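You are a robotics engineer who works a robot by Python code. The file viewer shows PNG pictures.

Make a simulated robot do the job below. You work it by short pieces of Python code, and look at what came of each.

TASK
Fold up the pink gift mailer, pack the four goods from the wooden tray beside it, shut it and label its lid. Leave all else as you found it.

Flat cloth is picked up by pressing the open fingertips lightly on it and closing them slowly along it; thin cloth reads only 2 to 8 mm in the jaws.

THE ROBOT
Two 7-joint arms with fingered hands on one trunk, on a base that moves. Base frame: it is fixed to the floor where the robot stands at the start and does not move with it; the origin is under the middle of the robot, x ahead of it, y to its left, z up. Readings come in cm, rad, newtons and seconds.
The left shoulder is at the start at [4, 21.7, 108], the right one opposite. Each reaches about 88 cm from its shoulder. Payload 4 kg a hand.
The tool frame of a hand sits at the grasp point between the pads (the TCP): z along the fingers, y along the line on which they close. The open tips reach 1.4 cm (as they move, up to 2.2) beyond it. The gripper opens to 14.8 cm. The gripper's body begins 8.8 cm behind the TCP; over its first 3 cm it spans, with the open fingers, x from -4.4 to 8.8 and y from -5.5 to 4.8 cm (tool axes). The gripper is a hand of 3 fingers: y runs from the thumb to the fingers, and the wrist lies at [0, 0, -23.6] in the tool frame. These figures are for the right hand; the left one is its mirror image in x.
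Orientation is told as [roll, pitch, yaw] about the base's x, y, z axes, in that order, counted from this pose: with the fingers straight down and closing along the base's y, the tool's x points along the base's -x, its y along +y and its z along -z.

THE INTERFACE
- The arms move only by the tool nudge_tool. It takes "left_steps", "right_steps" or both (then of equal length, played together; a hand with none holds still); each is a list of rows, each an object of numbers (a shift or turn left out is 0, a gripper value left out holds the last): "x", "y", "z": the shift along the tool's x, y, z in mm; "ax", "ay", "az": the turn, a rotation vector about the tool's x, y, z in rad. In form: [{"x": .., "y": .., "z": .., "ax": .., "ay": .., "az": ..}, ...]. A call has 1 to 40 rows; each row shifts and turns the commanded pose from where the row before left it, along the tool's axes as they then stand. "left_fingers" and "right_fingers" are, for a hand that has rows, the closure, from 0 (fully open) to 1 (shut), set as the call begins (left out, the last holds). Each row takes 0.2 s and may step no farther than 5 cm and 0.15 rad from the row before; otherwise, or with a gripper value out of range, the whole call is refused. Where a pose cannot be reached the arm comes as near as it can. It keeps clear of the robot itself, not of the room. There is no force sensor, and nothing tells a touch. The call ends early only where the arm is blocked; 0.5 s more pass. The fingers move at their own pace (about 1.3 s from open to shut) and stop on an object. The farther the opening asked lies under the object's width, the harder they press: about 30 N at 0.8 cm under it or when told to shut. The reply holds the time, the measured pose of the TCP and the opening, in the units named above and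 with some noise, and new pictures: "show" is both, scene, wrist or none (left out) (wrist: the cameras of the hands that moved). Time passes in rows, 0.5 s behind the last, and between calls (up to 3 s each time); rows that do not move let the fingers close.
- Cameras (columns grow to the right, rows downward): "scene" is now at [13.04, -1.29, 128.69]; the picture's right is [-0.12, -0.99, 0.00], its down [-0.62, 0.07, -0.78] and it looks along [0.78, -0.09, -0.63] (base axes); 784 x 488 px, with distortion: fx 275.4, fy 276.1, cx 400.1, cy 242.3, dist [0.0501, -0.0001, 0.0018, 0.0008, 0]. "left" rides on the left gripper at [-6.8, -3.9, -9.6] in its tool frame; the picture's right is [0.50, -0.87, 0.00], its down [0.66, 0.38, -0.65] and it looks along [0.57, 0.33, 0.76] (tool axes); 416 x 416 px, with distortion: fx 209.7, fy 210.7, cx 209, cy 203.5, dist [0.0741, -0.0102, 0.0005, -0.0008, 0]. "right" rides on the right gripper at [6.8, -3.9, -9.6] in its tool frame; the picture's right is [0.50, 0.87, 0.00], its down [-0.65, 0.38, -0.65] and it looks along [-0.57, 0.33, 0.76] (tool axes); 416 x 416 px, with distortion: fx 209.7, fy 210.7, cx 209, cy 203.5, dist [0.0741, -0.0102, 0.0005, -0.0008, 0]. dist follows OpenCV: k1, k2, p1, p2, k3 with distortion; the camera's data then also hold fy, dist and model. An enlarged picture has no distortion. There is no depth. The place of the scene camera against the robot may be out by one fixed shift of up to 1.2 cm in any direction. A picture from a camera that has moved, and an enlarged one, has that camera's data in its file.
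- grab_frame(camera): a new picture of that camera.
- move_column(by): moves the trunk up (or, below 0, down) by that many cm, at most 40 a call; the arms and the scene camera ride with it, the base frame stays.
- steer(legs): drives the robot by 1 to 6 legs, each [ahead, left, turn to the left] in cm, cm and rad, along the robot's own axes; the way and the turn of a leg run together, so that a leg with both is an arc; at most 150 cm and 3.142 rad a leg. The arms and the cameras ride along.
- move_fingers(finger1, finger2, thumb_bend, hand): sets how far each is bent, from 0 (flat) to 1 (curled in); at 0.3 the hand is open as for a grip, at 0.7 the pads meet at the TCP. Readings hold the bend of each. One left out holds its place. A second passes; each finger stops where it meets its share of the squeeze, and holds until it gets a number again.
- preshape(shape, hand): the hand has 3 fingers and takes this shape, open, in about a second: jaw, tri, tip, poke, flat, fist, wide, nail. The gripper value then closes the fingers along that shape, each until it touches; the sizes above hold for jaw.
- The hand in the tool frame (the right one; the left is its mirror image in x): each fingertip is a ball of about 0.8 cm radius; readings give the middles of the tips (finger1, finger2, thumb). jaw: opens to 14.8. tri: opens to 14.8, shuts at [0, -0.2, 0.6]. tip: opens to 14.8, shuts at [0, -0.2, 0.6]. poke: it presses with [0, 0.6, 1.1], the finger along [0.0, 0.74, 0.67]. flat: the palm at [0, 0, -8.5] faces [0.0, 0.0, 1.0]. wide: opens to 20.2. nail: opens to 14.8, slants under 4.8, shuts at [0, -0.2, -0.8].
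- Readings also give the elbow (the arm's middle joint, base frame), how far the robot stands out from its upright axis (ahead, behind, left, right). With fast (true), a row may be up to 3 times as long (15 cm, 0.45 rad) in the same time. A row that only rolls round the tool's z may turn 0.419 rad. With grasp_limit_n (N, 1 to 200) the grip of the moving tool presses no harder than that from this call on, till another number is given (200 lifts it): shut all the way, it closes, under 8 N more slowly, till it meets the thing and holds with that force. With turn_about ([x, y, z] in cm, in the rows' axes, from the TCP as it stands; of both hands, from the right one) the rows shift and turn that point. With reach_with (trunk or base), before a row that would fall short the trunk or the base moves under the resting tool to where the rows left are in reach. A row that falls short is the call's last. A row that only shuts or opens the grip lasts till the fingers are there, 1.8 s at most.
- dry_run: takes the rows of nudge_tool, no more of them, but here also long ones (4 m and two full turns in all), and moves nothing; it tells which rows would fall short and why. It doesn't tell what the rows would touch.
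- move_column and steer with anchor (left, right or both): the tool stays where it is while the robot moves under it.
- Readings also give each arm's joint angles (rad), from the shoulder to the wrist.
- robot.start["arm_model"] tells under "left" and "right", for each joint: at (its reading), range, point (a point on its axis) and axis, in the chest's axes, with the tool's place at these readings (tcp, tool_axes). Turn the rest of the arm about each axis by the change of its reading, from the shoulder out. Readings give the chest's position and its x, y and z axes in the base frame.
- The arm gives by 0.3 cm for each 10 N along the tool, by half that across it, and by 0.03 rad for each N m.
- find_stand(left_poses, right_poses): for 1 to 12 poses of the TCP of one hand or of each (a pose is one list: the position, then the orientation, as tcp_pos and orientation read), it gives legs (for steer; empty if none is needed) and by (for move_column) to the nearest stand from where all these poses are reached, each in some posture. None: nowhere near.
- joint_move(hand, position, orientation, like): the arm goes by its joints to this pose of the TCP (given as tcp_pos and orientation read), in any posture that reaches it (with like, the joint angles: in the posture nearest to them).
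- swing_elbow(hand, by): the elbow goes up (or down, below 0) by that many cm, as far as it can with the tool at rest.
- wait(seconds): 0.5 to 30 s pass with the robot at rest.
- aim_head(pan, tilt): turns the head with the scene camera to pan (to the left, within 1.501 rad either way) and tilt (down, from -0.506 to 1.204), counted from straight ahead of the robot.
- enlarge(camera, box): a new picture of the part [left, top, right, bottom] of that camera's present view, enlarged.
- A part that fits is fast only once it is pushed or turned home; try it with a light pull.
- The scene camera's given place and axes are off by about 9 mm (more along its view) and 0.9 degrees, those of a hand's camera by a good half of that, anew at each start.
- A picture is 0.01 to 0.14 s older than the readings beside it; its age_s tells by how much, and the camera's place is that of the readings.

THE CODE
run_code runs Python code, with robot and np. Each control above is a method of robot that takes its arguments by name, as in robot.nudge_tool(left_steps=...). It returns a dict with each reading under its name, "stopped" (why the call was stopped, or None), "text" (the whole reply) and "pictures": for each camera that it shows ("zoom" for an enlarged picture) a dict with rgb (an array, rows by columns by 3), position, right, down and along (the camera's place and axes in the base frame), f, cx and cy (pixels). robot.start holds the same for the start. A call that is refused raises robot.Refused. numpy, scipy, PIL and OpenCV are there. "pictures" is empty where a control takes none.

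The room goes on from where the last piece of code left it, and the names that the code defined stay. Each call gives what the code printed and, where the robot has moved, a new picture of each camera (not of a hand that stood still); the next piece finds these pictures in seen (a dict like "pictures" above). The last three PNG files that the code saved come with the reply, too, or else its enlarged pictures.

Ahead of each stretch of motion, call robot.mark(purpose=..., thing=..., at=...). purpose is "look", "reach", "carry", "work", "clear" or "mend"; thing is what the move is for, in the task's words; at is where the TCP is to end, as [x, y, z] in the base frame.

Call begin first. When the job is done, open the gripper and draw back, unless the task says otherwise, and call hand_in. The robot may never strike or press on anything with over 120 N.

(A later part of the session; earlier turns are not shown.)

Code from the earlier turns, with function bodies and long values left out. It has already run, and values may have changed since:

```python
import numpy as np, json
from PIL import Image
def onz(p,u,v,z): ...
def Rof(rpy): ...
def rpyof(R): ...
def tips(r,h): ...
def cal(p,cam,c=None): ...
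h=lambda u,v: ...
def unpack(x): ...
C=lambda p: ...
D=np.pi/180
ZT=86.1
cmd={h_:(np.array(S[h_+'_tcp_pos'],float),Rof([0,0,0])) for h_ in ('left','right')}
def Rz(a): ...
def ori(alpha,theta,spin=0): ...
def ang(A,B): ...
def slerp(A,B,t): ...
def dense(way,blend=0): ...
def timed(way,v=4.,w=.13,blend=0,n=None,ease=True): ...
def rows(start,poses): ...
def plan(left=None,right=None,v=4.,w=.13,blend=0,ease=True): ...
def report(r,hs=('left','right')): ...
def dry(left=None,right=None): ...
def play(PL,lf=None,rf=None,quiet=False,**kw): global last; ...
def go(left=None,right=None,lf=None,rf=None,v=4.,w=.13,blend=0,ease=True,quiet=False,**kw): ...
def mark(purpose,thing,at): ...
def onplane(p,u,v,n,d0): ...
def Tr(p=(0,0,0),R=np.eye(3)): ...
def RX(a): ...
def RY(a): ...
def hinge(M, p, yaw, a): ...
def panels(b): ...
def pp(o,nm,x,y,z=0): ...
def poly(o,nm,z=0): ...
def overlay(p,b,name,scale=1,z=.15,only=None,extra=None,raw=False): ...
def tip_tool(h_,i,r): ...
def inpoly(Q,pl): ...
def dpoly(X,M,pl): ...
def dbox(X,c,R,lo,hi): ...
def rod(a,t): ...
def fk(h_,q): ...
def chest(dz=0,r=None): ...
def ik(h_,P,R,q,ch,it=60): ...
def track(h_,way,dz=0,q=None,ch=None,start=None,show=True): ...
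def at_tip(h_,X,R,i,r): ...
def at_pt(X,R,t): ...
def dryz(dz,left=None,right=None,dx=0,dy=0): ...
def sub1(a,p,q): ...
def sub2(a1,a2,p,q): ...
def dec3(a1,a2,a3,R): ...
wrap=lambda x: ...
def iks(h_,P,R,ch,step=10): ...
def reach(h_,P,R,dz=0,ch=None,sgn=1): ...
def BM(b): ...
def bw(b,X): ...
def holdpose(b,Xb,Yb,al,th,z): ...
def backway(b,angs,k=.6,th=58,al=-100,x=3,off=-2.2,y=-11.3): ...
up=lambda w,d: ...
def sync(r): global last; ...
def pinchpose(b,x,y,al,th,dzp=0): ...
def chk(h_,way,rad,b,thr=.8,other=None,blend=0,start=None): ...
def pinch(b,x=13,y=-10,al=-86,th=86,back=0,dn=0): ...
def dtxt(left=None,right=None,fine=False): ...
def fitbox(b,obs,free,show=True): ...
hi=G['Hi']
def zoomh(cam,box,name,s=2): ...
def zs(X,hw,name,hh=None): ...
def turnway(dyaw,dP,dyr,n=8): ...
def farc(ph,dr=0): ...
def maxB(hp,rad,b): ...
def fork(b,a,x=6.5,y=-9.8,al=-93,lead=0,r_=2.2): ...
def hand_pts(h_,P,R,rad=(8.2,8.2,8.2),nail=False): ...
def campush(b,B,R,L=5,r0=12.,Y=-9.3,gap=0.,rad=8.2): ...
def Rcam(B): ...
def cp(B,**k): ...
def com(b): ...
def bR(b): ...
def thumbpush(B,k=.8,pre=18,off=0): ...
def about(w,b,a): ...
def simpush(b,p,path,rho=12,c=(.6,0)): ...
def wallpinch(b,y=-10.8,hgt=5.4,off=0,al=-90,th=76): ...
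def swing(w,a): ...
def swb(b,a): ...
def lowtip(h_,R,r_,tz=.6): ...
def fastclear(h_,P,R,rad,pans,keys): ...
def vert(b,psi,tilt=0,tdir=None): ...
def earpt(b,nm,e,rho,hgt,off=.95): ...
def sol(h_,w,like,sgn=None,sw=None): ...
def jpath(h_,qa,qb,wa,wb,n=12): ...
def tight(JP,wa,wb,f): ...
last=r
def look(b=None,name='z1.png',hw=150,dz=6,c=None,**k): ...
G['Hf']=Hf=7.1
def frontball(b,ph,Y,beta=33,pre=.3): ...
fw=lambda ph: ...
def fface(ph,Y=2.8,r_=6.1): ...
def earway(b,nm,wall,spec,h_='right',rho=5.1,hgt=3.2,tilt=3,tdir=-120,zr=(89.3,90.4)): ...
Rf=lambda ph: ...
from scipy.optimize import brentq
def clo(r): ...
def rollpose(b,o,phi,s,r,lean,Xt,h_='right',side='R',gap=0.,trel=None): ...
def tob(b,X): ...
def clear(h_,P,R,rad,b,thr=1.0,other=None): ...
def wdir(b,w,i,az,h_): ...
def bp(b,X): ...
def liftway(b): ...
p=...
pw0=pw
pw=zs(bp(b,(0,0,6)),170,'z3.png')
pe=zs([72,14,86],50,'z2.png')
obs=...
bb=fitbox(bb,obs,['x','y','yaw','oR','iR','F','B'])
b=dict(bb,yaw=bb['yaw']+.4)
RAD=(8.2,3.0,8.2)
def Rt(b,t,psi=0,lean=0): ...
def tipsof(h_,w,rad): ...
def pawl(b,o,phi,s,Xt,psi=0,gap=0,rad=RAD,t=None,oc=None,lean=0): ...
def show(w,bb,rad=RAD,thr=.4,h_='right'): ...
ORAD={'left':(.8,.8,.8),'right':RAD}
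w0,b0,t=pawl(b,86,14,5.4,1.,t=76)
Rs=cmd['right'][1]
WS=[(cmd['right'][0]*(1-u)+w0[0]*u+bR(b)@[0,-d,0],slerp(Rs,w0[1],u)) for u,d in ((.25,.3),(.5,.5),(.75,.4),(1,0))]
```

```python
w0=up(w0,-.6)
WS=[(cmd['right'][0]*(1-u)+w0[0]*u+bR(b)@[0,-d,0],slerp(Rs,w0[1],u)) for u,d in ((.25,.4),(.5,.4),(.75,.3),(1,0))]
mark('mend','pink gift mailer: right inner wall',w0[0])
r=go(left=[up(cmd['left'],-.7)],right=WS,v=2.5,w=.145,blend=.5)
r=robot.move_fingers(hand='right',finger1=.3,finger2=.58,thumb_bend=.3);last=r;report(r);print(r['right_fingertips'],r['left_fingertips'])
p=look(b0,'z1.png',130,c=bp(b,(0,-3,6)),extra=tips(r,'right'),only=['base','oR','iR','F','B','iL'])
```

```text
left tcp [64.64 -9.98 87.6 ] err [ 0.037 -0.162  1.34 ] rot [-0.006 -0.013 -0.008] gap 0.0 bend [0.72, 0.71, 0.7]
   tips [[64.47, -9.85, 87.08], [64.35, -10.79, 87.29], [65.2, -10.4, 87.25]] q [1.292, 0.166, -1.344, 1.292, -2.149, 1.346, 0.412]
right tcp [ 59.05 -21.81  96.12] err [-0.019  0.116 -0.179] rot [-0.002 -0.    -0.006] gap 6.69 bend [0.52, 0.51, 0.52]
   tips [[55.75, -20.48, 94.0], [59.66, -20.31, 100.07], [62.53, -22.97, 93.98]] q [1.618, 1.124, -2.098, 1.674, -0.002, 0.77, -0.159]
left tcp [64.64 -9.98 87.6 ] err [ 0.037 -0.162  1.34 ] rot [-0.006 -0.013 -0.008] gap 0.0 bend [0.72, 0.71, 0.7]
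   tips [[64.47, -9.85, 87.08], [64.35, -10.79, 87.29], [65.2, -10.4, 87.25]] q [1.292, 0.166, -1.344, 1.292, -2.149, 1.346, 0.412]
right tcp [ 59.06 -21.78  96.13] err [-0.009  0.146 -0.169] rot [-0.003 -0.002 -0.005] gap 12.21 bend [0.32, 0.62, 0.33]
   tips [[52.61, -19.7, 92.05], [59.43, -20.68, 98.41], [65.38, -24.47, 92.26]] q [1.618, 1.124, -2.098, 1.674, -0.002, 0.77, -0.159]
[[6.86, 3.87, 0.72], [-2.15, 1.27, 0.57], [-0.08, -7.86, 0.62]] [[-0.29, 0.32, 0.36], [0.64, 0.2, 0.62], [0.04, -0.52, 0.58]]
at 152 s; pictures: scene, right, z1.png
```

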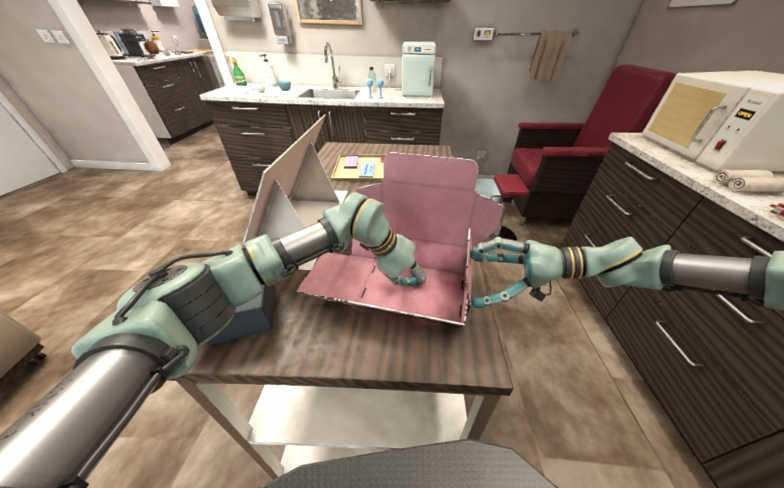

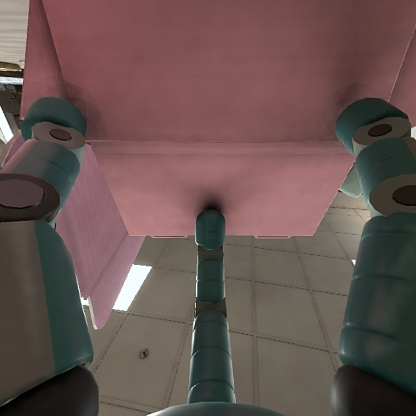

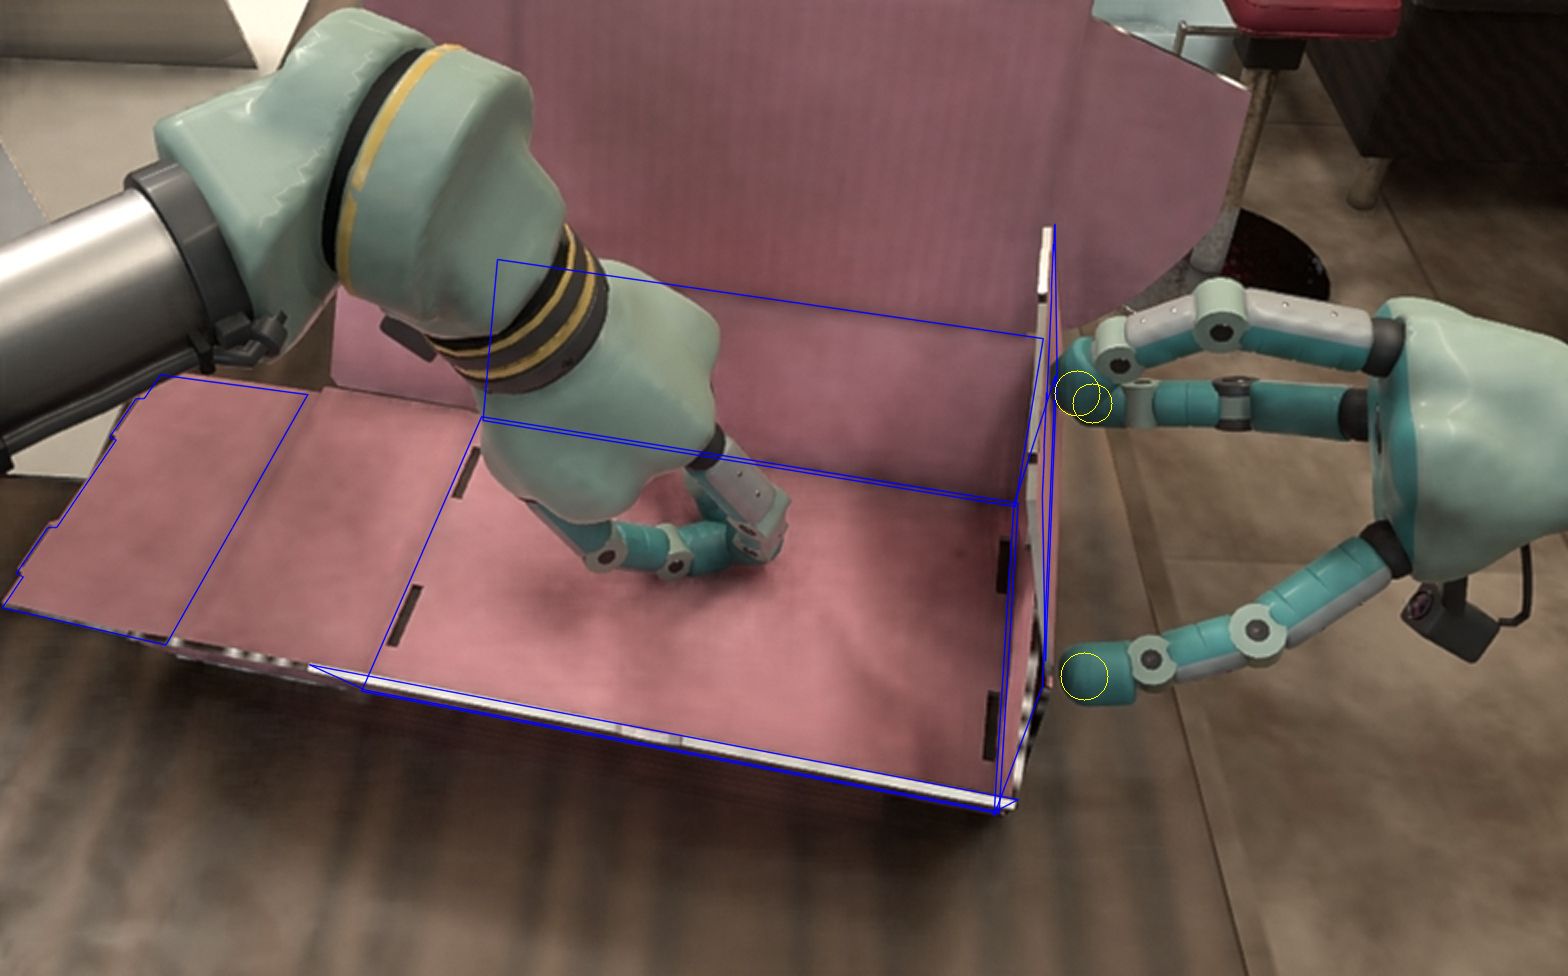

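```python
RAD=(7.9,2.5,7.87);ORAD['right']=RAD
W3=[];S3=[]
for a in ((88,17,5.4,1.3,0,.5),(91,30,5.5,1.3,0,.5),(90,50,5.3,1.3,0,.3),(88,70,5.0,1.,0,.2)):
    w,bq,t=pawl(b,*a,rad=RAD);W3.append(w);S3.append(bq);print(a,round(t));show(w,dict(bq,eFR=95,eBR=95),RAD)
t_=dtxt(right=W3,fine=True);print(t_)
if t_.startswith('every'):
    mark('work','pink gift mailer: right inner wall',W3[-1][0])
    r=go(right=W3,v=1.2,w=.11,blend=.6);print(r['right_fingertips'])
    p=look(S3[-1],'z1.png',130,c=bp(b,(0,-3,6)),extra=tips(r,'right'),only=['base','oR','iR','F','B','iL'])
```

```text
(88, 17, 5.4, 1.3, 0, 0.5) 72
[[-5.5, -13.2, 7.2], [1.3, -11.2, 13.4], [8.1, -13.2, 7.2]] {'iR': ('f1t', 0.0)}
(91, 30, 5.5, 1.3, 0, 0.5) 55
[[-5.5, -12.9, 7.8], [1.3, -9.2, 13.1], [8.1, -12.9, 7.8]] {'iR': ('f1t', 0.0)}
(90, 50, 5.3, 1.3, 0, 0.3) 39
[[-5.5, -12.8, 7.9], [1.3, -7.8, 12.0], [8.1, -12.8, 7.9]] {'iR': ('f1t', 0.0)}
(88, 70, 5.0, 1.0, 0, 0.2) 25
[[-5.8, -13.0, 7.8], [1.0, -7.1, 10.5], [7.8, -13.0, 7.8]] {'iR': ('f1t', 0.0)}
every row is in reach
right tcp [ 60.24 -18.52  96.52] err [-0.083 -0.055  0.187] rot [-0.003 -0.005 -0.   ] gap 12.8 bend [0.3, 0.62, 0.32]
   tips [[52.34, -19.4, 94.18], [61.07, -16.34, 97.03], [65.82, -24.26, 94.32]] q [2.185, 0.634, -2.505, 1.731, -0.979, 0.766, 1.18]
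[[7.17, 4.1, 0.63], [-2.04, 1.13, 0.5], [-0.04, -8.28, 0.58]]
at 155 s; pictures: scene, right, z1.png
```

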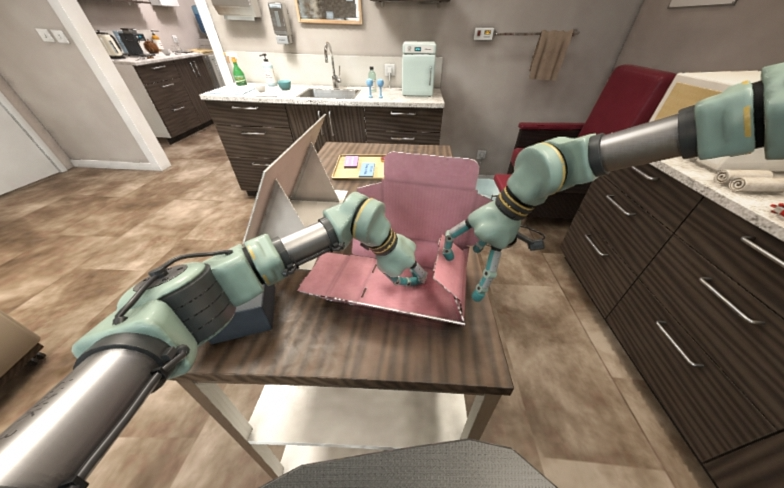

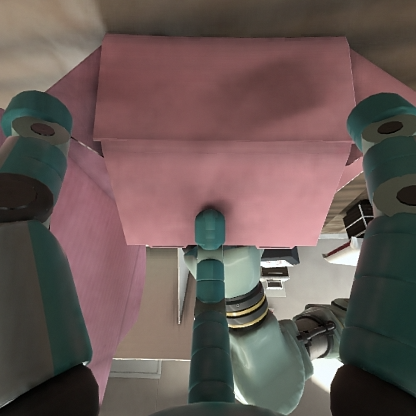

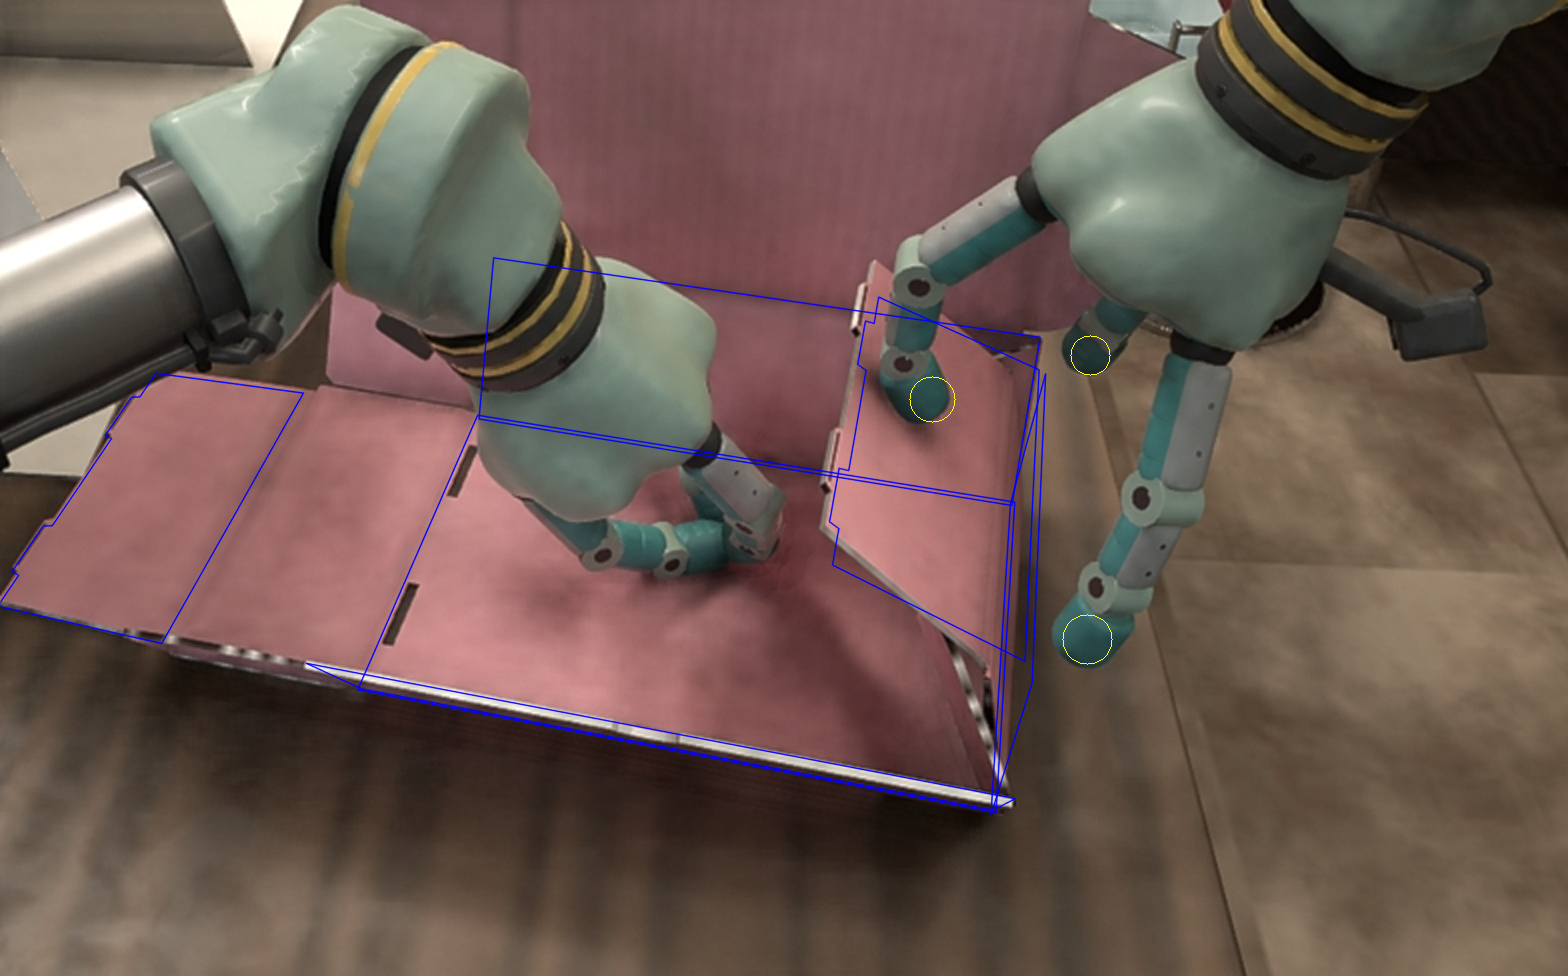

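```python
bb=dict(b,oR=98,iR=47,eFR=110,eBR=110)
obs=[(p,'iR',hi,7.03,h(874,261),0),(p,'iR',hi,-7.03,h(823,528),0),(p,'F',Hf,11.45,h(1012,803),0),(p,'B',7.2,-11.45,h(1038,338),0),(p,'iL',hi,7.03,h(0,603))]
pr=zoomh('right',[0,0,416,416],'z2.png')
obs+=[(pr,'oR',7.15,7.7,np.array([94,139.]),-.15),(pr,'oR',7.15,-7.7,np.array([356,142.]),-.15),(pr,'oR',0,7.7,np.array([104,34.]),-.15),(pr,'oR',0,-7.7,np.array([347,37.]),-.15),(pr,'iR',hi,7.03,np.array([127,245.]),-.15),(pr,'iR',hi,-7.03,np.array([317,246.]),-.15)]
bb=fitbox(bb,obs,['x','y','yaw','oR','iR','F','B'])
M_=panels(bb)['iR'][0];print('T in iR frame',np.round(M_[:3,:3].T@(tips(last,'right')[1]-M_[:3,3]),2))
overlay(pr,bb,'z2.png',2,z=-.15,only=['oR','iR','eFR','eBR'])
p2=zs(bp(b,(-2,-9,6)),45,'z1.png');overlay(p2,bb,'z1.png',2,only=['oR','iR','eFR','eBR'],z=0)
pl=robot.grab_frame(camera='left')['pictures']['left'];Image.fromarray(pl['rgb']).resize((832,832),Image.BICUBIC).save('z3.png')
```

```text
{'x': 62.48, 'y': -9.27, 'yaw': -20.38, 'oR': 102.41, 'iR': 39.62, 'F': 58.63, 'B': 38.74} res [-1.8  0.7 -2.5  0.1  4.2  0.5  2.   1.   1.7  0.8 -1.  -1.5  2.4 -0.8  1.9  1.5 -2.9  2.9 -2.3  2.   0.1  2.7]
T in iR frame [ 3.88  1.14 -0.92]
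at 155 s; pictures: z2.png, z1.png, z3.png
```

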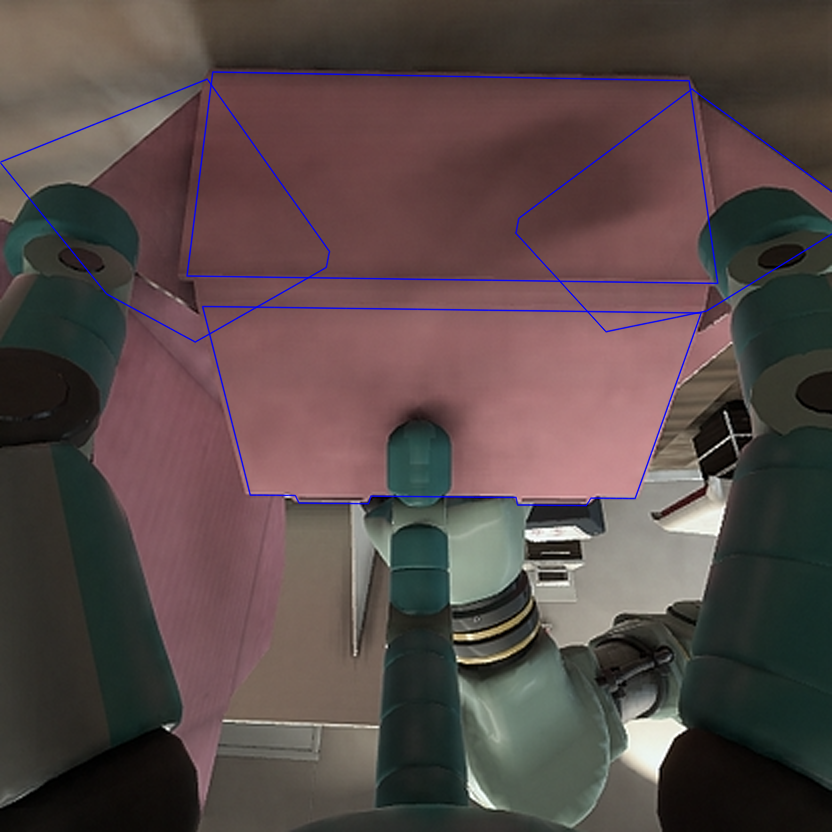

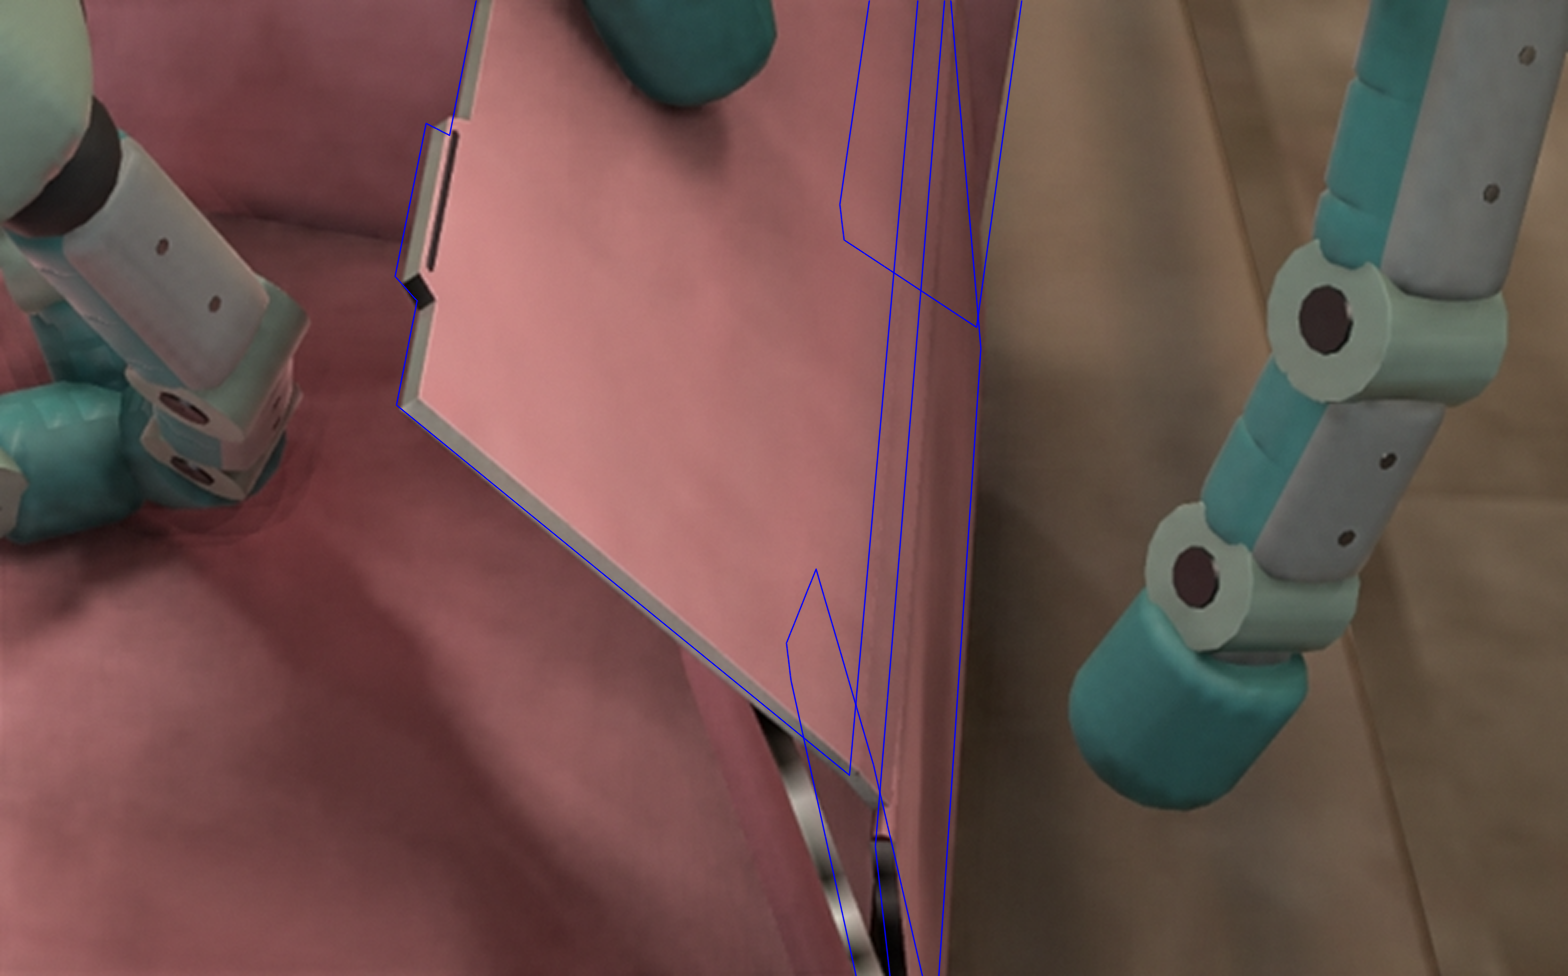

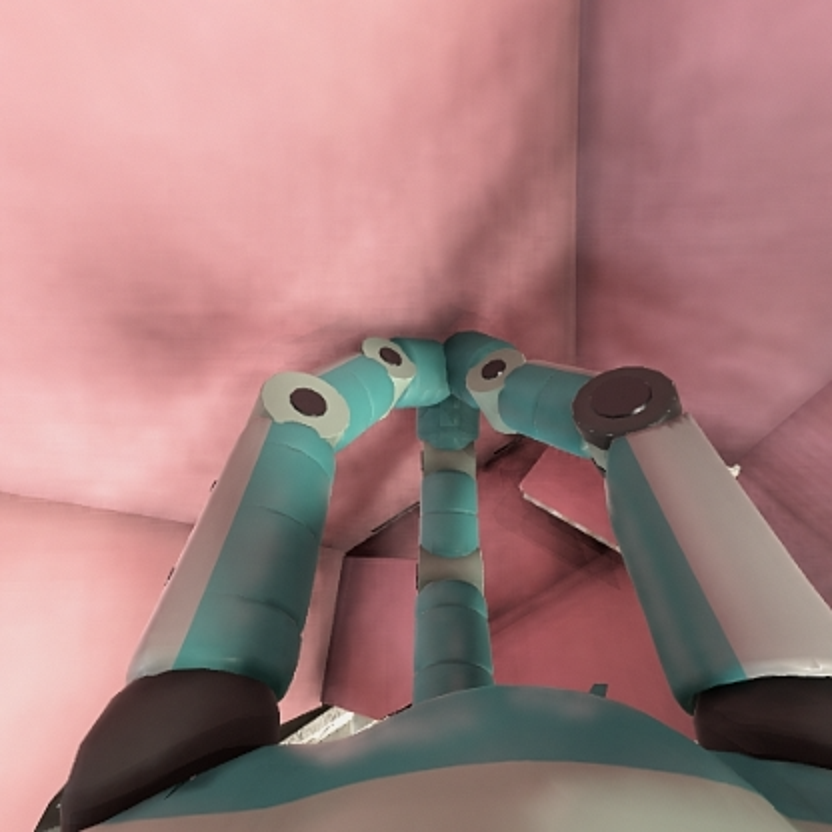

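```python
b=dict(bb,B=64,F=56.5,oR=101,iR=41,eFR=115,eBR=112);BOX=dict(b)
RAD=(8.25,2.4,8.25);ORAD['right']=RAD
for o,phi in ((101,41),(97,65),(93,80),(90,90),(90,100)):
    print(o,phi,clear('left',np.array(last['left_tcp_pos']),cmd['left'][1],(.8,)*3,dict(b,oR=o,iR=phi,B=80),1.5))
W4=[];S4=[]
for a,F_ in (((96,66,4.0,-1.5,0,.2,RAD,None,90),56),((91,79,4.0,-4.3,-3,.1,RAD,None,89),56),((90,82,4.0,-4.3,-11,.1,RAD,None,89),56),((90,82,4.0,-2.7,-11,.1,RAD,None,89),70),((90,83,4.0,-1.1,-11,.1,RAD,None,89),84),((90,95,4.0,-1.1,-11,.1,RAD,None,89),84)):
    w,bq,t=pawl(b,*a);bq['F']=F_;W4.append(w);S4.append(bq);print(a[:5],round(t),reach('right',*w)[:42]);show(w,dict(bq,eFR=110,eBR=110),RAD)
print(chk('right',W4[:3],RAD,dict(b,oR=70,iR=110,eFR=110),.5))
print(dtxt(right=W4,fine=True))
```

```text
101 41 {'base': ('f0t', -0.57), 'table': ('f0t', -0.22)}
97 65 {'base': ('f0t', -0.57), 'table': ('f0t', -0.22)}
93 80 {'base': ('f0t', -0.57), 'table': ('f0t', -0.22)}
90 90 {'base': ('f0t', -0.57), 'table': ('f0t', -0.22)}
90 100 {'base': ('f0t', -0.57), 'iR': ('f1p', 1.14), 'table': ('f0t', -0.22)}
(96, 66, 4.0, -1.5, 0) 26 d=45 sw [40, 130] best 70 mg 0.69 q [1.25,
[[-8.6, -12.7, 7.0], [-1.5, -6.8, 9.8], [5.6, -12.7, 7.0]] {'iR': ('f1t', 0.0)}
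(91, 79, 4.0, -4.3, -3) 38 d=40 sw [30, 140] best 50 mg 0.50 q [0.8, 
[[-11.7, -12.0, 5.4], [-4.3, -7.2, 9.4], [2.6, -12.7, 5.4]] {'F': ('f0t', -0.35), 'eFR': ('f0t', -0.35), 'oR': ('f2t', 0.29), 'iR': ('f1t', 0.0)}
(90, 82, 4.0, -4.3, -11) 50 d=37 sw [0, 150] best 40 mg 0.39 q [0.51, 
[[-12.1, -10.0, 4.2], [-4.3, -7.2, 9.2], [1.9, -12.7, 4.2]] {'F': ('f0m', -0.4), 'eFR': ('f0m', -0.27), 'oR': ('f2t', 0.17), 'iR': ('f1t', -0.0)}
(90, 82, 4.0, -2.7, -11) 50 d=39 sw [20, 150] best 40 mg 0.45 q [0.54,
[[-10.5, -10.0, 4.2], [-2.7, -7.2, 9.2], [3.5, -12.7, 4.2]] {'F': ('f0m', -0.27), 'eFR': ('f0m', -0.26), 'oR': ('f2t', 0.17), 'iR': ('f1t', -0.0)}
(90, 83, 4.0, -1.1, -11) 50 d=41 sw [20, 150] best 50 mg 0.52 q [0.63,
[[-8.9, -10.0, 4.1], [-1.1, -7.2, 9.1], [5.1, -12.7, 4.1]] {'F': ('f0m', -0.29), 'eFR': ('f0m', -0.29), 'oR': ('f2t', 0.17), 'iR': ('f1t', -0.0)}
(90, 95, 4.0, -1.1, -11) 47 d=41 sw [0, 150] best 50 mg 0.53 q [0.66, 
[[-9.0, -9.9, 3.5], [-1.1, -6.9, 8.2], [5.1, -12.7, 3.5]] {'F': ('f0m', -0.28), 'eFR': ('f0m', -0.28), 'oR': ('f2t', 0.16), 'iR': ('f1t', -0.0)}
{'oR': ('f2m', -0.98, 7, [55.0, -16.5, 94.5]), 'sR': ('f2m', -0.96, 6, [55.0, -16.5, 94.6]), 'iR': ('f2t', -0.85, 1, [58.6, -17.7, 95.8]), 'F': ('f0d', -0.43, 8, [55.0, -16.4, 94.3]), 'eFR': ('f0d', -0.41, 7, [55.0, -16.5, 94.5])}
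every row is in reach
at 155 s; pictures: scene
```

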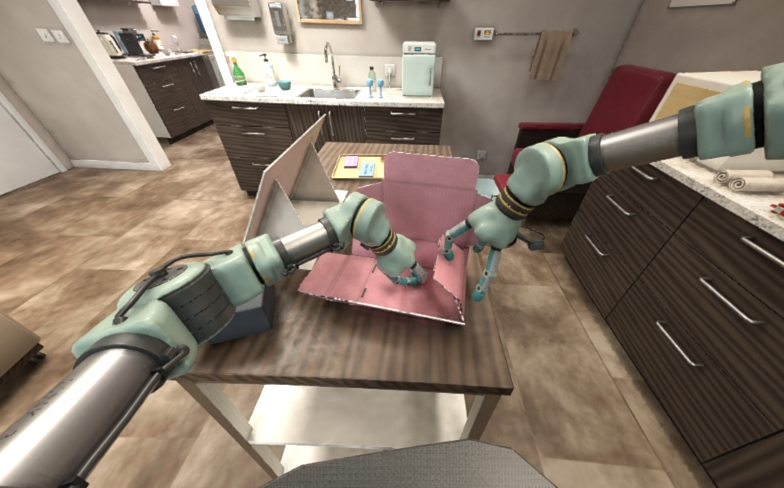

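```python
W4=[];S4=[]
for a,F_ in (((96,66,4.0,-1.8,1,.3,RAD,None,90,3),56),((91,80,4.0,-5.3,0,.2,RAD,None,89,7),56),((90,83,4.0,-5.4,-5,.1,RAD,None,89,7),56),((90,83,4.0,-5.2,-10,.1,RAD,None,89,5),56),((90,83,4.0,-3.1,-10,.1,RAD,None,89,2),70),((90,84,4.0,-1.4,-10,.1,RAD,None,89,0),84)):
    w,bq,t=pawl(b,*a);bq['F']=F_;W4.append(w);S4.append(bq);print(a[:5],round(t),reach('right',*w)[:42]);show(w,dict(bq,eFR=110,eBR=110),RAD)
print({k:v for k,v in chk('right',W4[:4],RAD,dict(b,eFR=110),.6,blend=.5).items() if k in('F','eFR','table','base')})
print(dtxt(right=W4,fine=True))
```

```text
(96, 66, 4.0, -1.8, 1) 26 d=43 sw [40, 130] best 70 mg 0.64 q [1.23,
[[-8.7, -12.8, 6.6], [-1.8, -6.8, 9.8], [5.6, -12.6, 7.3]] {'iR': ('f1t', 0.0)}
(91, 80, 4.0, -5.3, 0) 30 d=38 sw [40, 140] best 60 mg 0.42 q [0.98,
[[-12.0, -12.8, 5.2], [-5.3, -7.1, 9.3], [2.2, -12.8, 6.9]] {'iR': ('f1t', 0.0)}
(90, 83, 4.0, -5.4, -5) 42 d=36 sw [30, 140] best 50 mg 0.36 q [0.68,
[[-12.4, -11.5, 3.9], [-5.4, -7.2, 9.1], [1.8, -12.7, 5.7]] {'oR': ('f2t', 0.2), 'iR': ('f1t', -0.0)}
(90, 83, 4.0, -5.2, -10) 49 d=36 sw [20, 150] best 40 mg 0.33 q [0.5, 
[[-12.5, -10.2, 3.6], [-5.2, -7.2, 9.1], [1.5, -12.7, 4.8]] {'F': ('f0m', 0.21), 'eFR': ('f0m', 0.37), 'oR': ('f2t', 0.18), 'iR': ('f1t', -0.0)}
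(90, 83, 4.0, -3.1, -10) 49 d=38 sw [0, 150] best 50 mg 0.43 q [0.61, 
[[-10.7, -10.2, 4.0], [-3.1, -7.2, 9.1], [3.4, -12.7, 4.5]] {'F': ('f0m', 0.04), 'eFR': ('f0m', 0.04), 'oR': ('f2t', 0.18), 'iR': ('f1t', -0.0)}
(90, 84, 4.0, -1.4, -10) 48 d=41 sw [0, 150] best 50 mg 0.52 q [0.65, 
[[-9.2, -10.2, 4.2], [-1.4, -7.2, 9.1], [4.9, -12.7, 4.2]] {'F': ('f0m', -0.03), 'eFR': ('f0m', -0.03), 'oR': ('f2t', 0.17), 'iR': ('f1t', -0.0)}
{'F': ('f0m', 0.26, 12, [54.2, -16.0, 94.0]), 'eFR': ('f0t', 0.4, 5, [55.0, -16.6, 95.1])}
every row is in reach
at 155 s; pictures: scene
```

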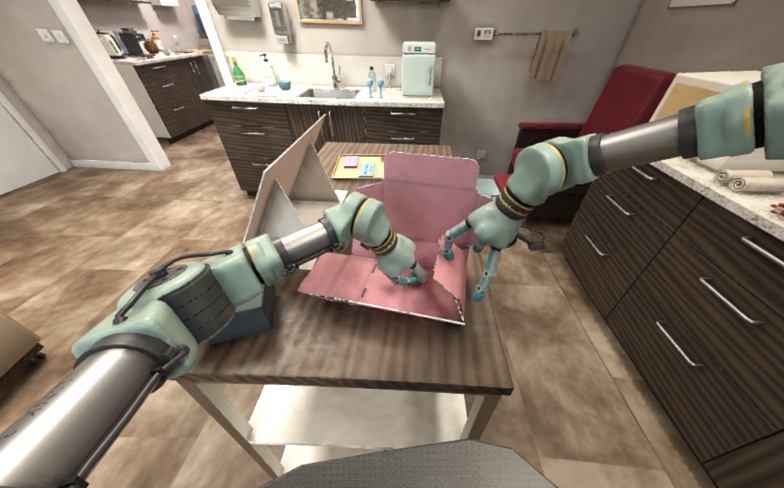

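```python
mark('work','pink gift mailer: right inner wall and front wall',W4[3][0])
r=go(left=[up(cmd['left'],-.5)],right=[up(w,-.15) for w in W4[:4]],v=1.1,w=.09,blend=.5);print(r['right_fingertips'])
p=look(S4[3],'z1.png',110,c=bp(b,(0,-5,6)),extra=tips(r,'right'),only=['base','oR','iR','F','B','iL'])
pr=zoomh('right',[0,0,416,416],'z2.png');overlay(pr,S4[3],'z2.png',2,z=-.15,only=['oR','iR','F','B'])
pl=robot.grab_frame(camera='left')['pictures']['left'];Image.fromarray(pl['rgb']).resize((832,832),Image.BICUBIC).save('z3.png')
```

```text
left tcp [64.66 -9.98 87.58] err [ 0.057 -0.162  1.82 ] rot [-0.009 -0.02  -0.008] gap 0.0 bend [0.72, 0.71, 0.7]
   tips [[64.5, -9.85, 87.06], [64.37, -10.79, 87.27], [65.22, -10.4, 87.24]] q [1.292, 0.166, -1.342, 1.288, -2.149, 1.342, 0.408]
right tcp [ 54.08 -15.92  93.99] err [-0.109  0.091  0.127] rot [-0.003  0.001  0.009] gap 12.8 bend [0.3, 0.63, 0.32]
   tips [[47.08, -14.47, 89.81], [54.95, -14.23, 95.43], [59.44, -21.58, 91.14]] q [1.873, 1.058, -2.206, 2.199, -2.103, 0.398, 2.283]
[[7.17, 4.1, 0.63], [-2.04, 1.13, 0.5], [-0.04, -8.28, 0.58]]
at 157 s; pictures: scene, right, z1.png, z2.png, z3.png
```

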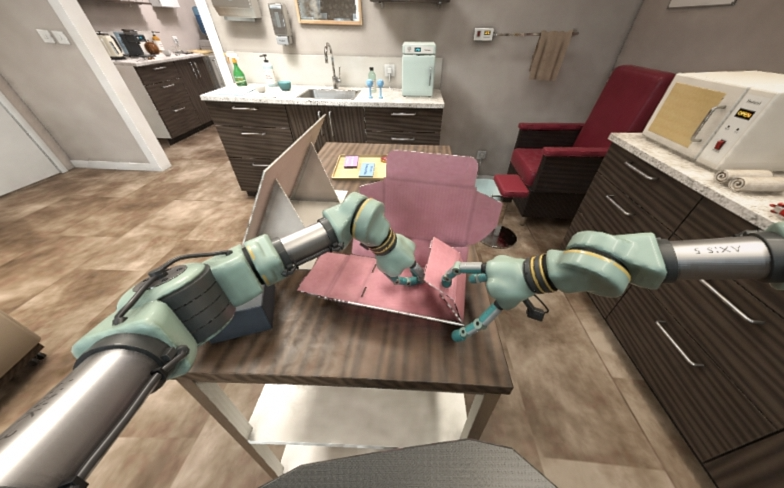

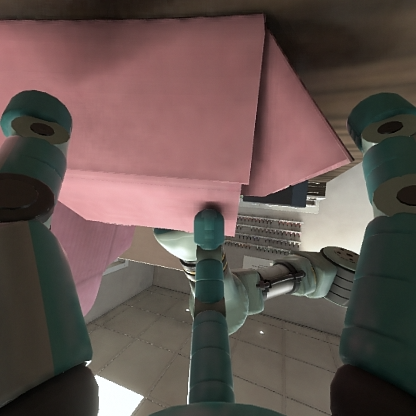

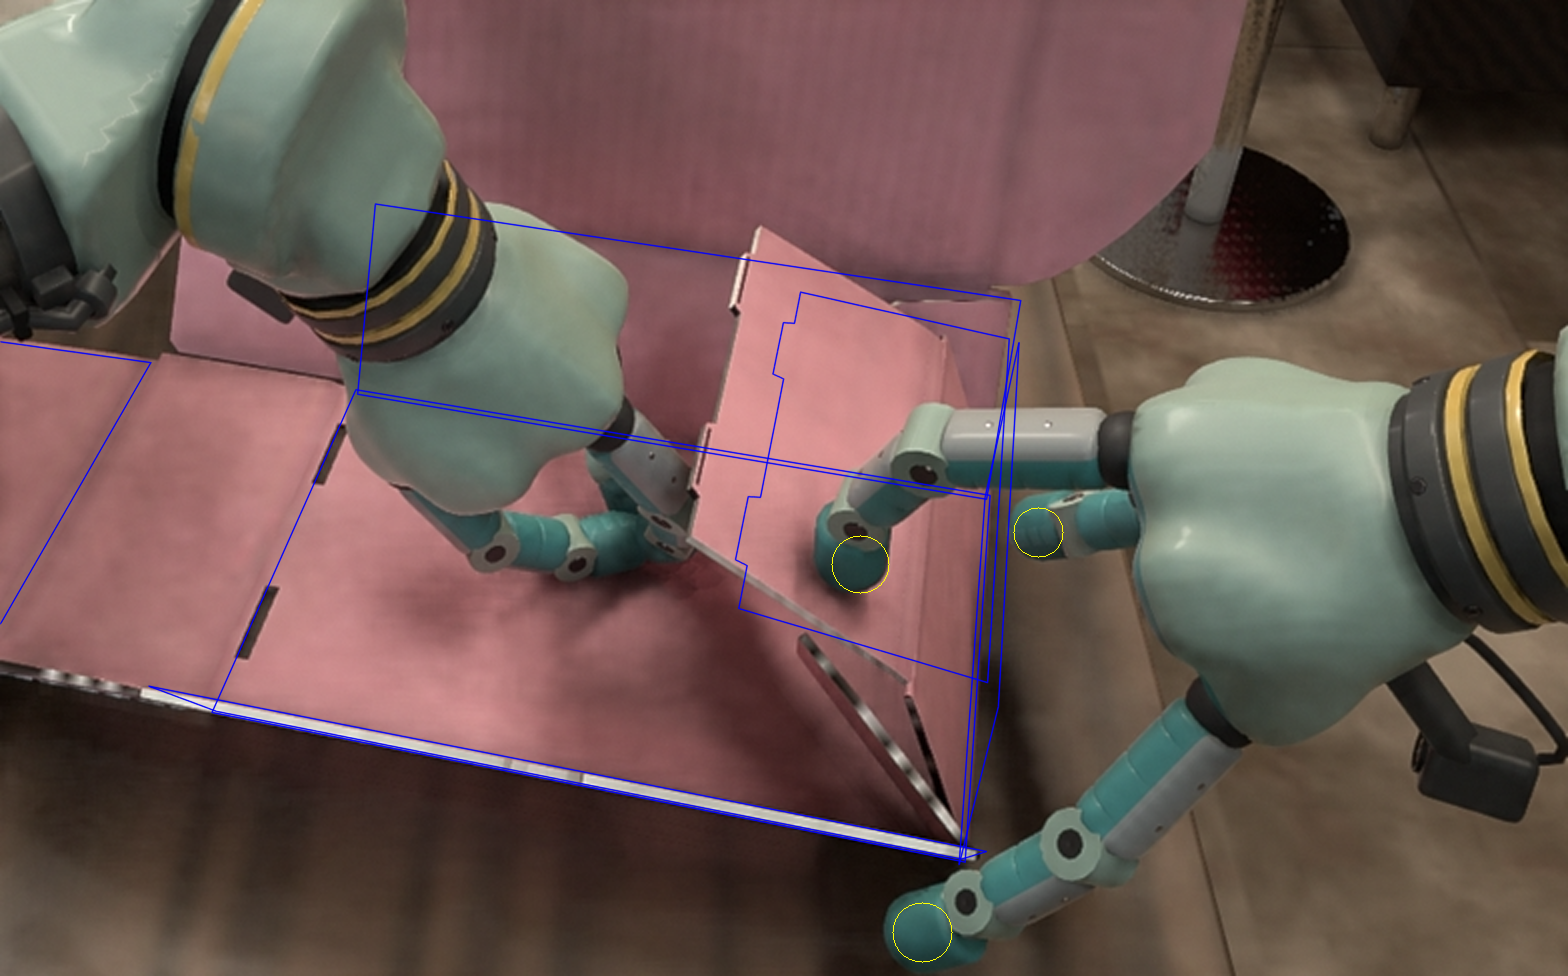

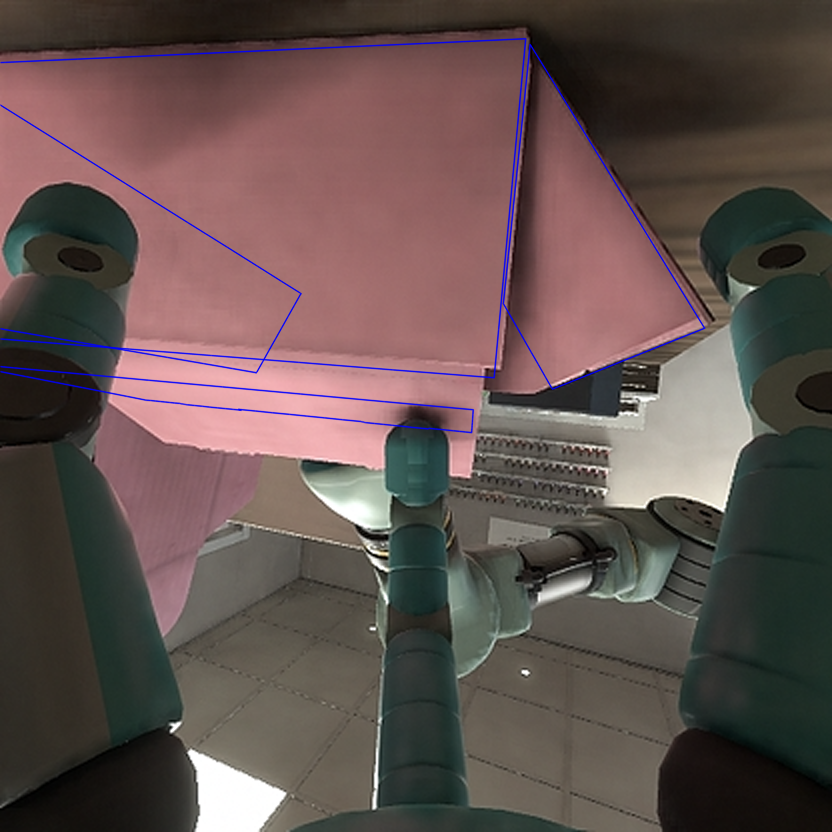

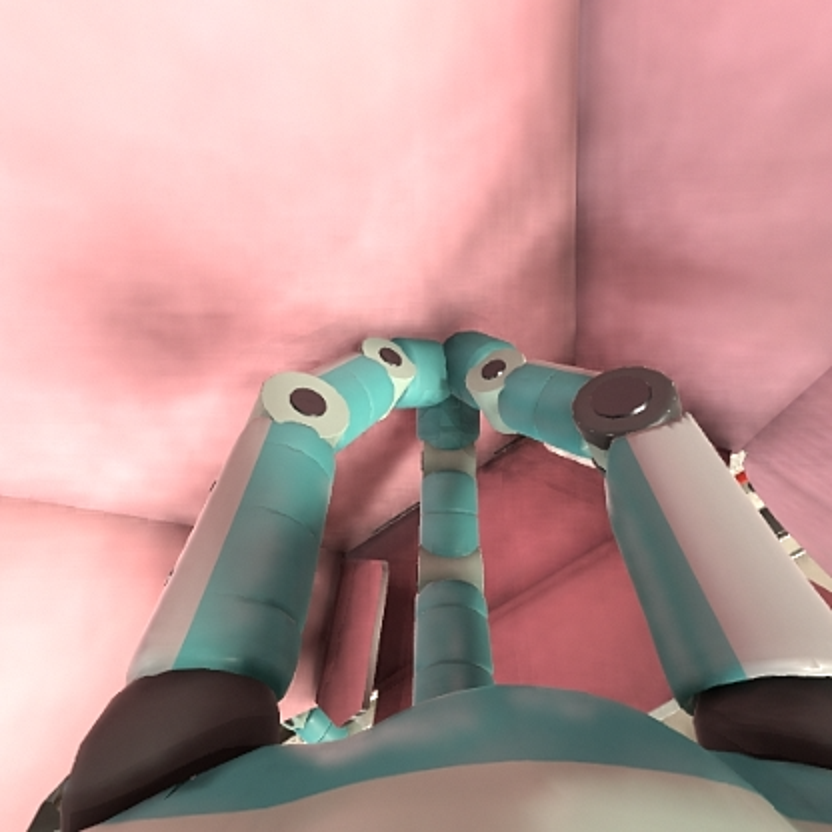

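```python
obs=[(p,'iR',hi,7.03,h(759,228),0),(p,'iR',hi,-7.03,h(688,538),0),(p,'F',Hf,11.45,h(978,856),0),(p,'oR',7.15,-7.7,h(909,692),0),(p,'oR',7.15,7.7,h(943,341),0),(p,'eFR',7.15,-5.3,h(804,638),0),(p,'base',0-2.7,11.3,h(272,587)),
     (pr,'oR',0,-7.7,np.array([264,15.]),-.15),(pr,'oR',7.15,-7.7,np.array([251,184.]),-.15),(pr,'F',Hf,11.45,np.array([356,160.]),-.15)]
del obs[6]
bb=fitbox(dict(b,oR=110,iR=42,eFR=135),obs,['x','y','yaw','oR','iR','F','eFR'])
b=dict(b,x=bb['x'],y=bb['y'],yaw=bb['yaw'])
print([tob(b,x).tolist() for x in tips(last,'right')])
def dpan(h_,w,rad,bq,names,pre=''):
    n,X,r=hand_pts(h_,w[0],w[1],rad);O=panels(bq);m=np.array([x.startswith(pre) for x in n])
    return min((dpoly(X[m],*O[k])-r[m]).min() for k in names)
def hook(b,TY,TZ,psi,lean,depth,wall,ang_,ft=None,rad=None):
    """top finger at (TY,TZ); side finger at depth round the corner, touching the wall set at ang_"""
    rad=rad or RAD;i=0 if wall=='F' else 2;sg=-1 if wall=='F' else 1
    mk=lambda X,t: at_tip('right',bp(b,(X,TY,TZ)),Rt(b,t,psi,lean),1,rad[1])
    t=brentq(lambda t:(bR(b).T@(tipsof('right',mk(0,t),rad)[i]-bp(b,(0,0,0))))[1]-depth,0,100)
    bq=dict(b,**{wall:ang_});X=sg*9.
    while dpan('right',mk(X,t),rad,bq,[wall],'f%d'%i)>0 and X*sg>-3: X-=sg*.03
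    return mk(X,t),t
W5=[]
for TY,TZ,psi,lean,dep,F_,o,phi in ((-7.7,10.8,-10,10,-10.3,57,100,36),(-7.9,12.1,-10,13,-10.3,66,92,38),(-7.7,12.1,-10,12,-10.3,86,91,44),(-6.2,10.6,-10,9,-10.3,86,93,64),(-6.2,9.1,-10,4,-10.3,86,91,84)):
    w,t=hook(b,TY,TZ,psi,lean,dep,'F',F_);W5.append(w);print(round(t),reach('right',*w)[:42]);show(w,dict(b,F=F_,oR=o,iR=phi,eFR=100,eBR=110),RAD)
print(dtxt(right=W5,fine=True))
```

```text
{'x': 62.47, 'y': -9.28, 'yaw': -20.47, 'oR': 110.34, 'iR': 39.24, 'F': 55.33, 'eFR': 137.2} res [ 0.3 -0.2 -0.3  0.1  3.2  2.5 -0.6  4.5  1.1  0.4  2.3  3.  -1.2  5.4 -3.5  0.8 -1.7  2.6]
[[-12.61, -10.25, 3.51], [-5.31, -7.27, 9.13], [1.47, -12.58, 4.84]]
55 d=35 sw [20, 150] best 30 mg 0.29 q [0.42,
[[-12.1, -10.3, 4.3], [-5.4, -7.7, 10.8], [1.8, -12.7, 6.8]] {'F': ('f0m', -0.0), 'eFR': ('f0d', 0.09), 'iR': ('f1t', -0.29)}
58 d=35 sw [10, 150] best 30 mg 0.29 q [0.41,
[[-11.1, -10.3, 5.1], [-4.9, -7.9, 12.1], [2.6, -12.7, 8.3]] {'F': ('f0d', -0.03), 'eFR': ('f0d', -0.02), 'iR': ('f1t', -0.61)}
56 d=37 sw [20, 150] best 40 mg 0.38 q [0.51,
[[-9.0, -10.3, 5.3], [-2.6, -7.7, 12.1], [4.8, -12.7, 8.3]] {'F': ('f0t', -0.01), 'eFR': ('f0d', 0.15), 'iR': ('f1t', -0.36)}
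36 d=39 sw [40, 140] best 70 mg 0.45 q [1.12,
[[-9.0, -10.3, 5.7], [-1.7, -6.2, 10.6], [4.9, -12.8, 8.0]] {'F': ('f0t', -0.01), 'eFR': ('f0d', 0.19), 'iR': ('f1t', -0.11)}
35 d=41 sw [40, 140] best 70 mg 0.52 q [1.11,
[[-9.1, -10.3, 4.9], [-1.4, -6.2, 9.1], [4.9, -12.8, 5.9]] {'F': ('f0m', -0.01), 'eFR': ('f0m', 0.05), 'oR': ('f2t', 0.38), 'iR': ('f1t', 0.04)}
every row is in reach
at 157 s; pictures: scene
```

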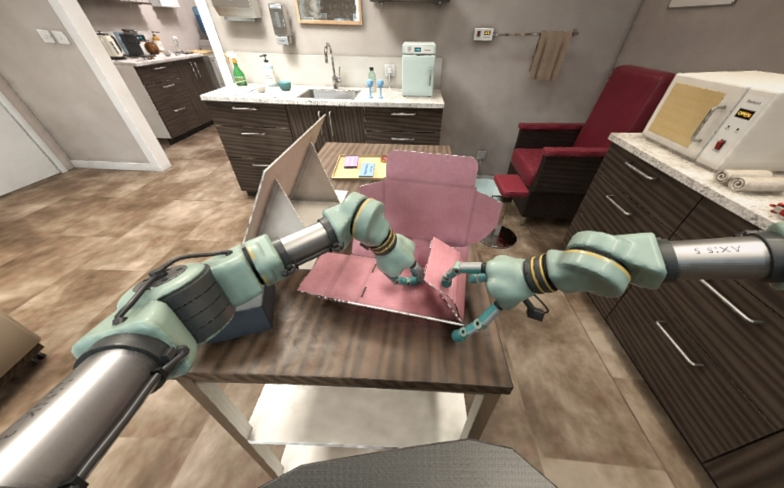

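```python
W5=[]
for TY,TZ,psi,lean,dep,F_,o,phi in ((-8.0,11.,-10,9,-10.3,56,100,30),(-9.2,12.6,-10,11,-10.3,63,92,26),(-9.0,12.6,-10,10,-10.3,86,92,28)):
    w,t=hook(b,TY,TZ,psi,lean,dep,'F',F_);W5.append(w);bq=dict(b,F=F_,oR=o,iR=phi,eFR=95,eBR=95);print(round(t),reach('right',*w)[:42]);show(w,bq,RAD)
t_=dtxt(right=W5,fine=True);print(t_)
if t_.startswith('every'):
    mark('work','pink gift mailer: front wall',W5[-1][0])
    r=go(right=W5,v=1.1,w=.1,blend=.5);print(r['right_fingertips'])
    p=look(bq,'z1.png',110,c=bp(b,(0,-5,6)),extra=tips(r,'right'),only=['base','oR','iR','F','B','iL'])
    pr=zoomh('right',[0,0,416,416],'z2.png');overlay(pr,bq,'z2.png',2,z=-.15,only=['oR','iR','F','B'])
    pl=robot.grab_frame(camera='left')['pictures']['left'];Image.fromarray(pl['rgb']).resize((832,832),Image.BICUBIC).save('z3.png')
```

```text
58 d=35 sw [10, 150] best 30 mg 0.31 q [0.38,
[[-12.2, -10.3, 4.4], [-5.5, -8.0, 11.0], [1.7, -12.8, 6.6]] {'F': ('f0m', -0.01), 'eFR': ('f0d', 0.04), 'iR': ('f1t', -0.37)}
71 d=37 sw [0, 160] best 10 mg 0.36 q [0.31, 
[[-11.5, -10.3, 5.2], [-5.3, -9.2, 12.6], [2.4, -12.7, 7.9]] {'F': ('f0d', -0.02), 'eFR': ('f0d', -0.01), 'iR': ('f1t', -0.41)}
69 d=39 sw [0, 160] best 20 mg 0.44 q [0.36, 
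[[-9.0, -10.3, 5.4], [-2.7, -9.0, 12.6], [4.9, -12.7, 7.9]] {'F': ('f0t', -0.01), 'eFR': ('f0d', 0.13), 'iR': ('f1t', -0.4)}
every row is in reach
right tcp [ 56.16 -18.21  96.91] err [-0.21  -0.034 -0.004] rot [ 0.001 -0.    -0.005] gap 13.0 bend [0.27, 0.62, 0.32]
   tips [[49.91, -16.04, 91.46], [56.45, -16.98, 98.84], [62.36, -23.0, 94.18]] q [1.784, 1.182, -2.213, 2.105, -2.238, -0.079, 2.433]
[[7.51, 4.12, 0.3], [-1.94, 1.17, 0.41], [-0.04, -8.28, 0.58]]
at 159 s; pictures: scene, right, z1.png, z2.png, z3.png
```

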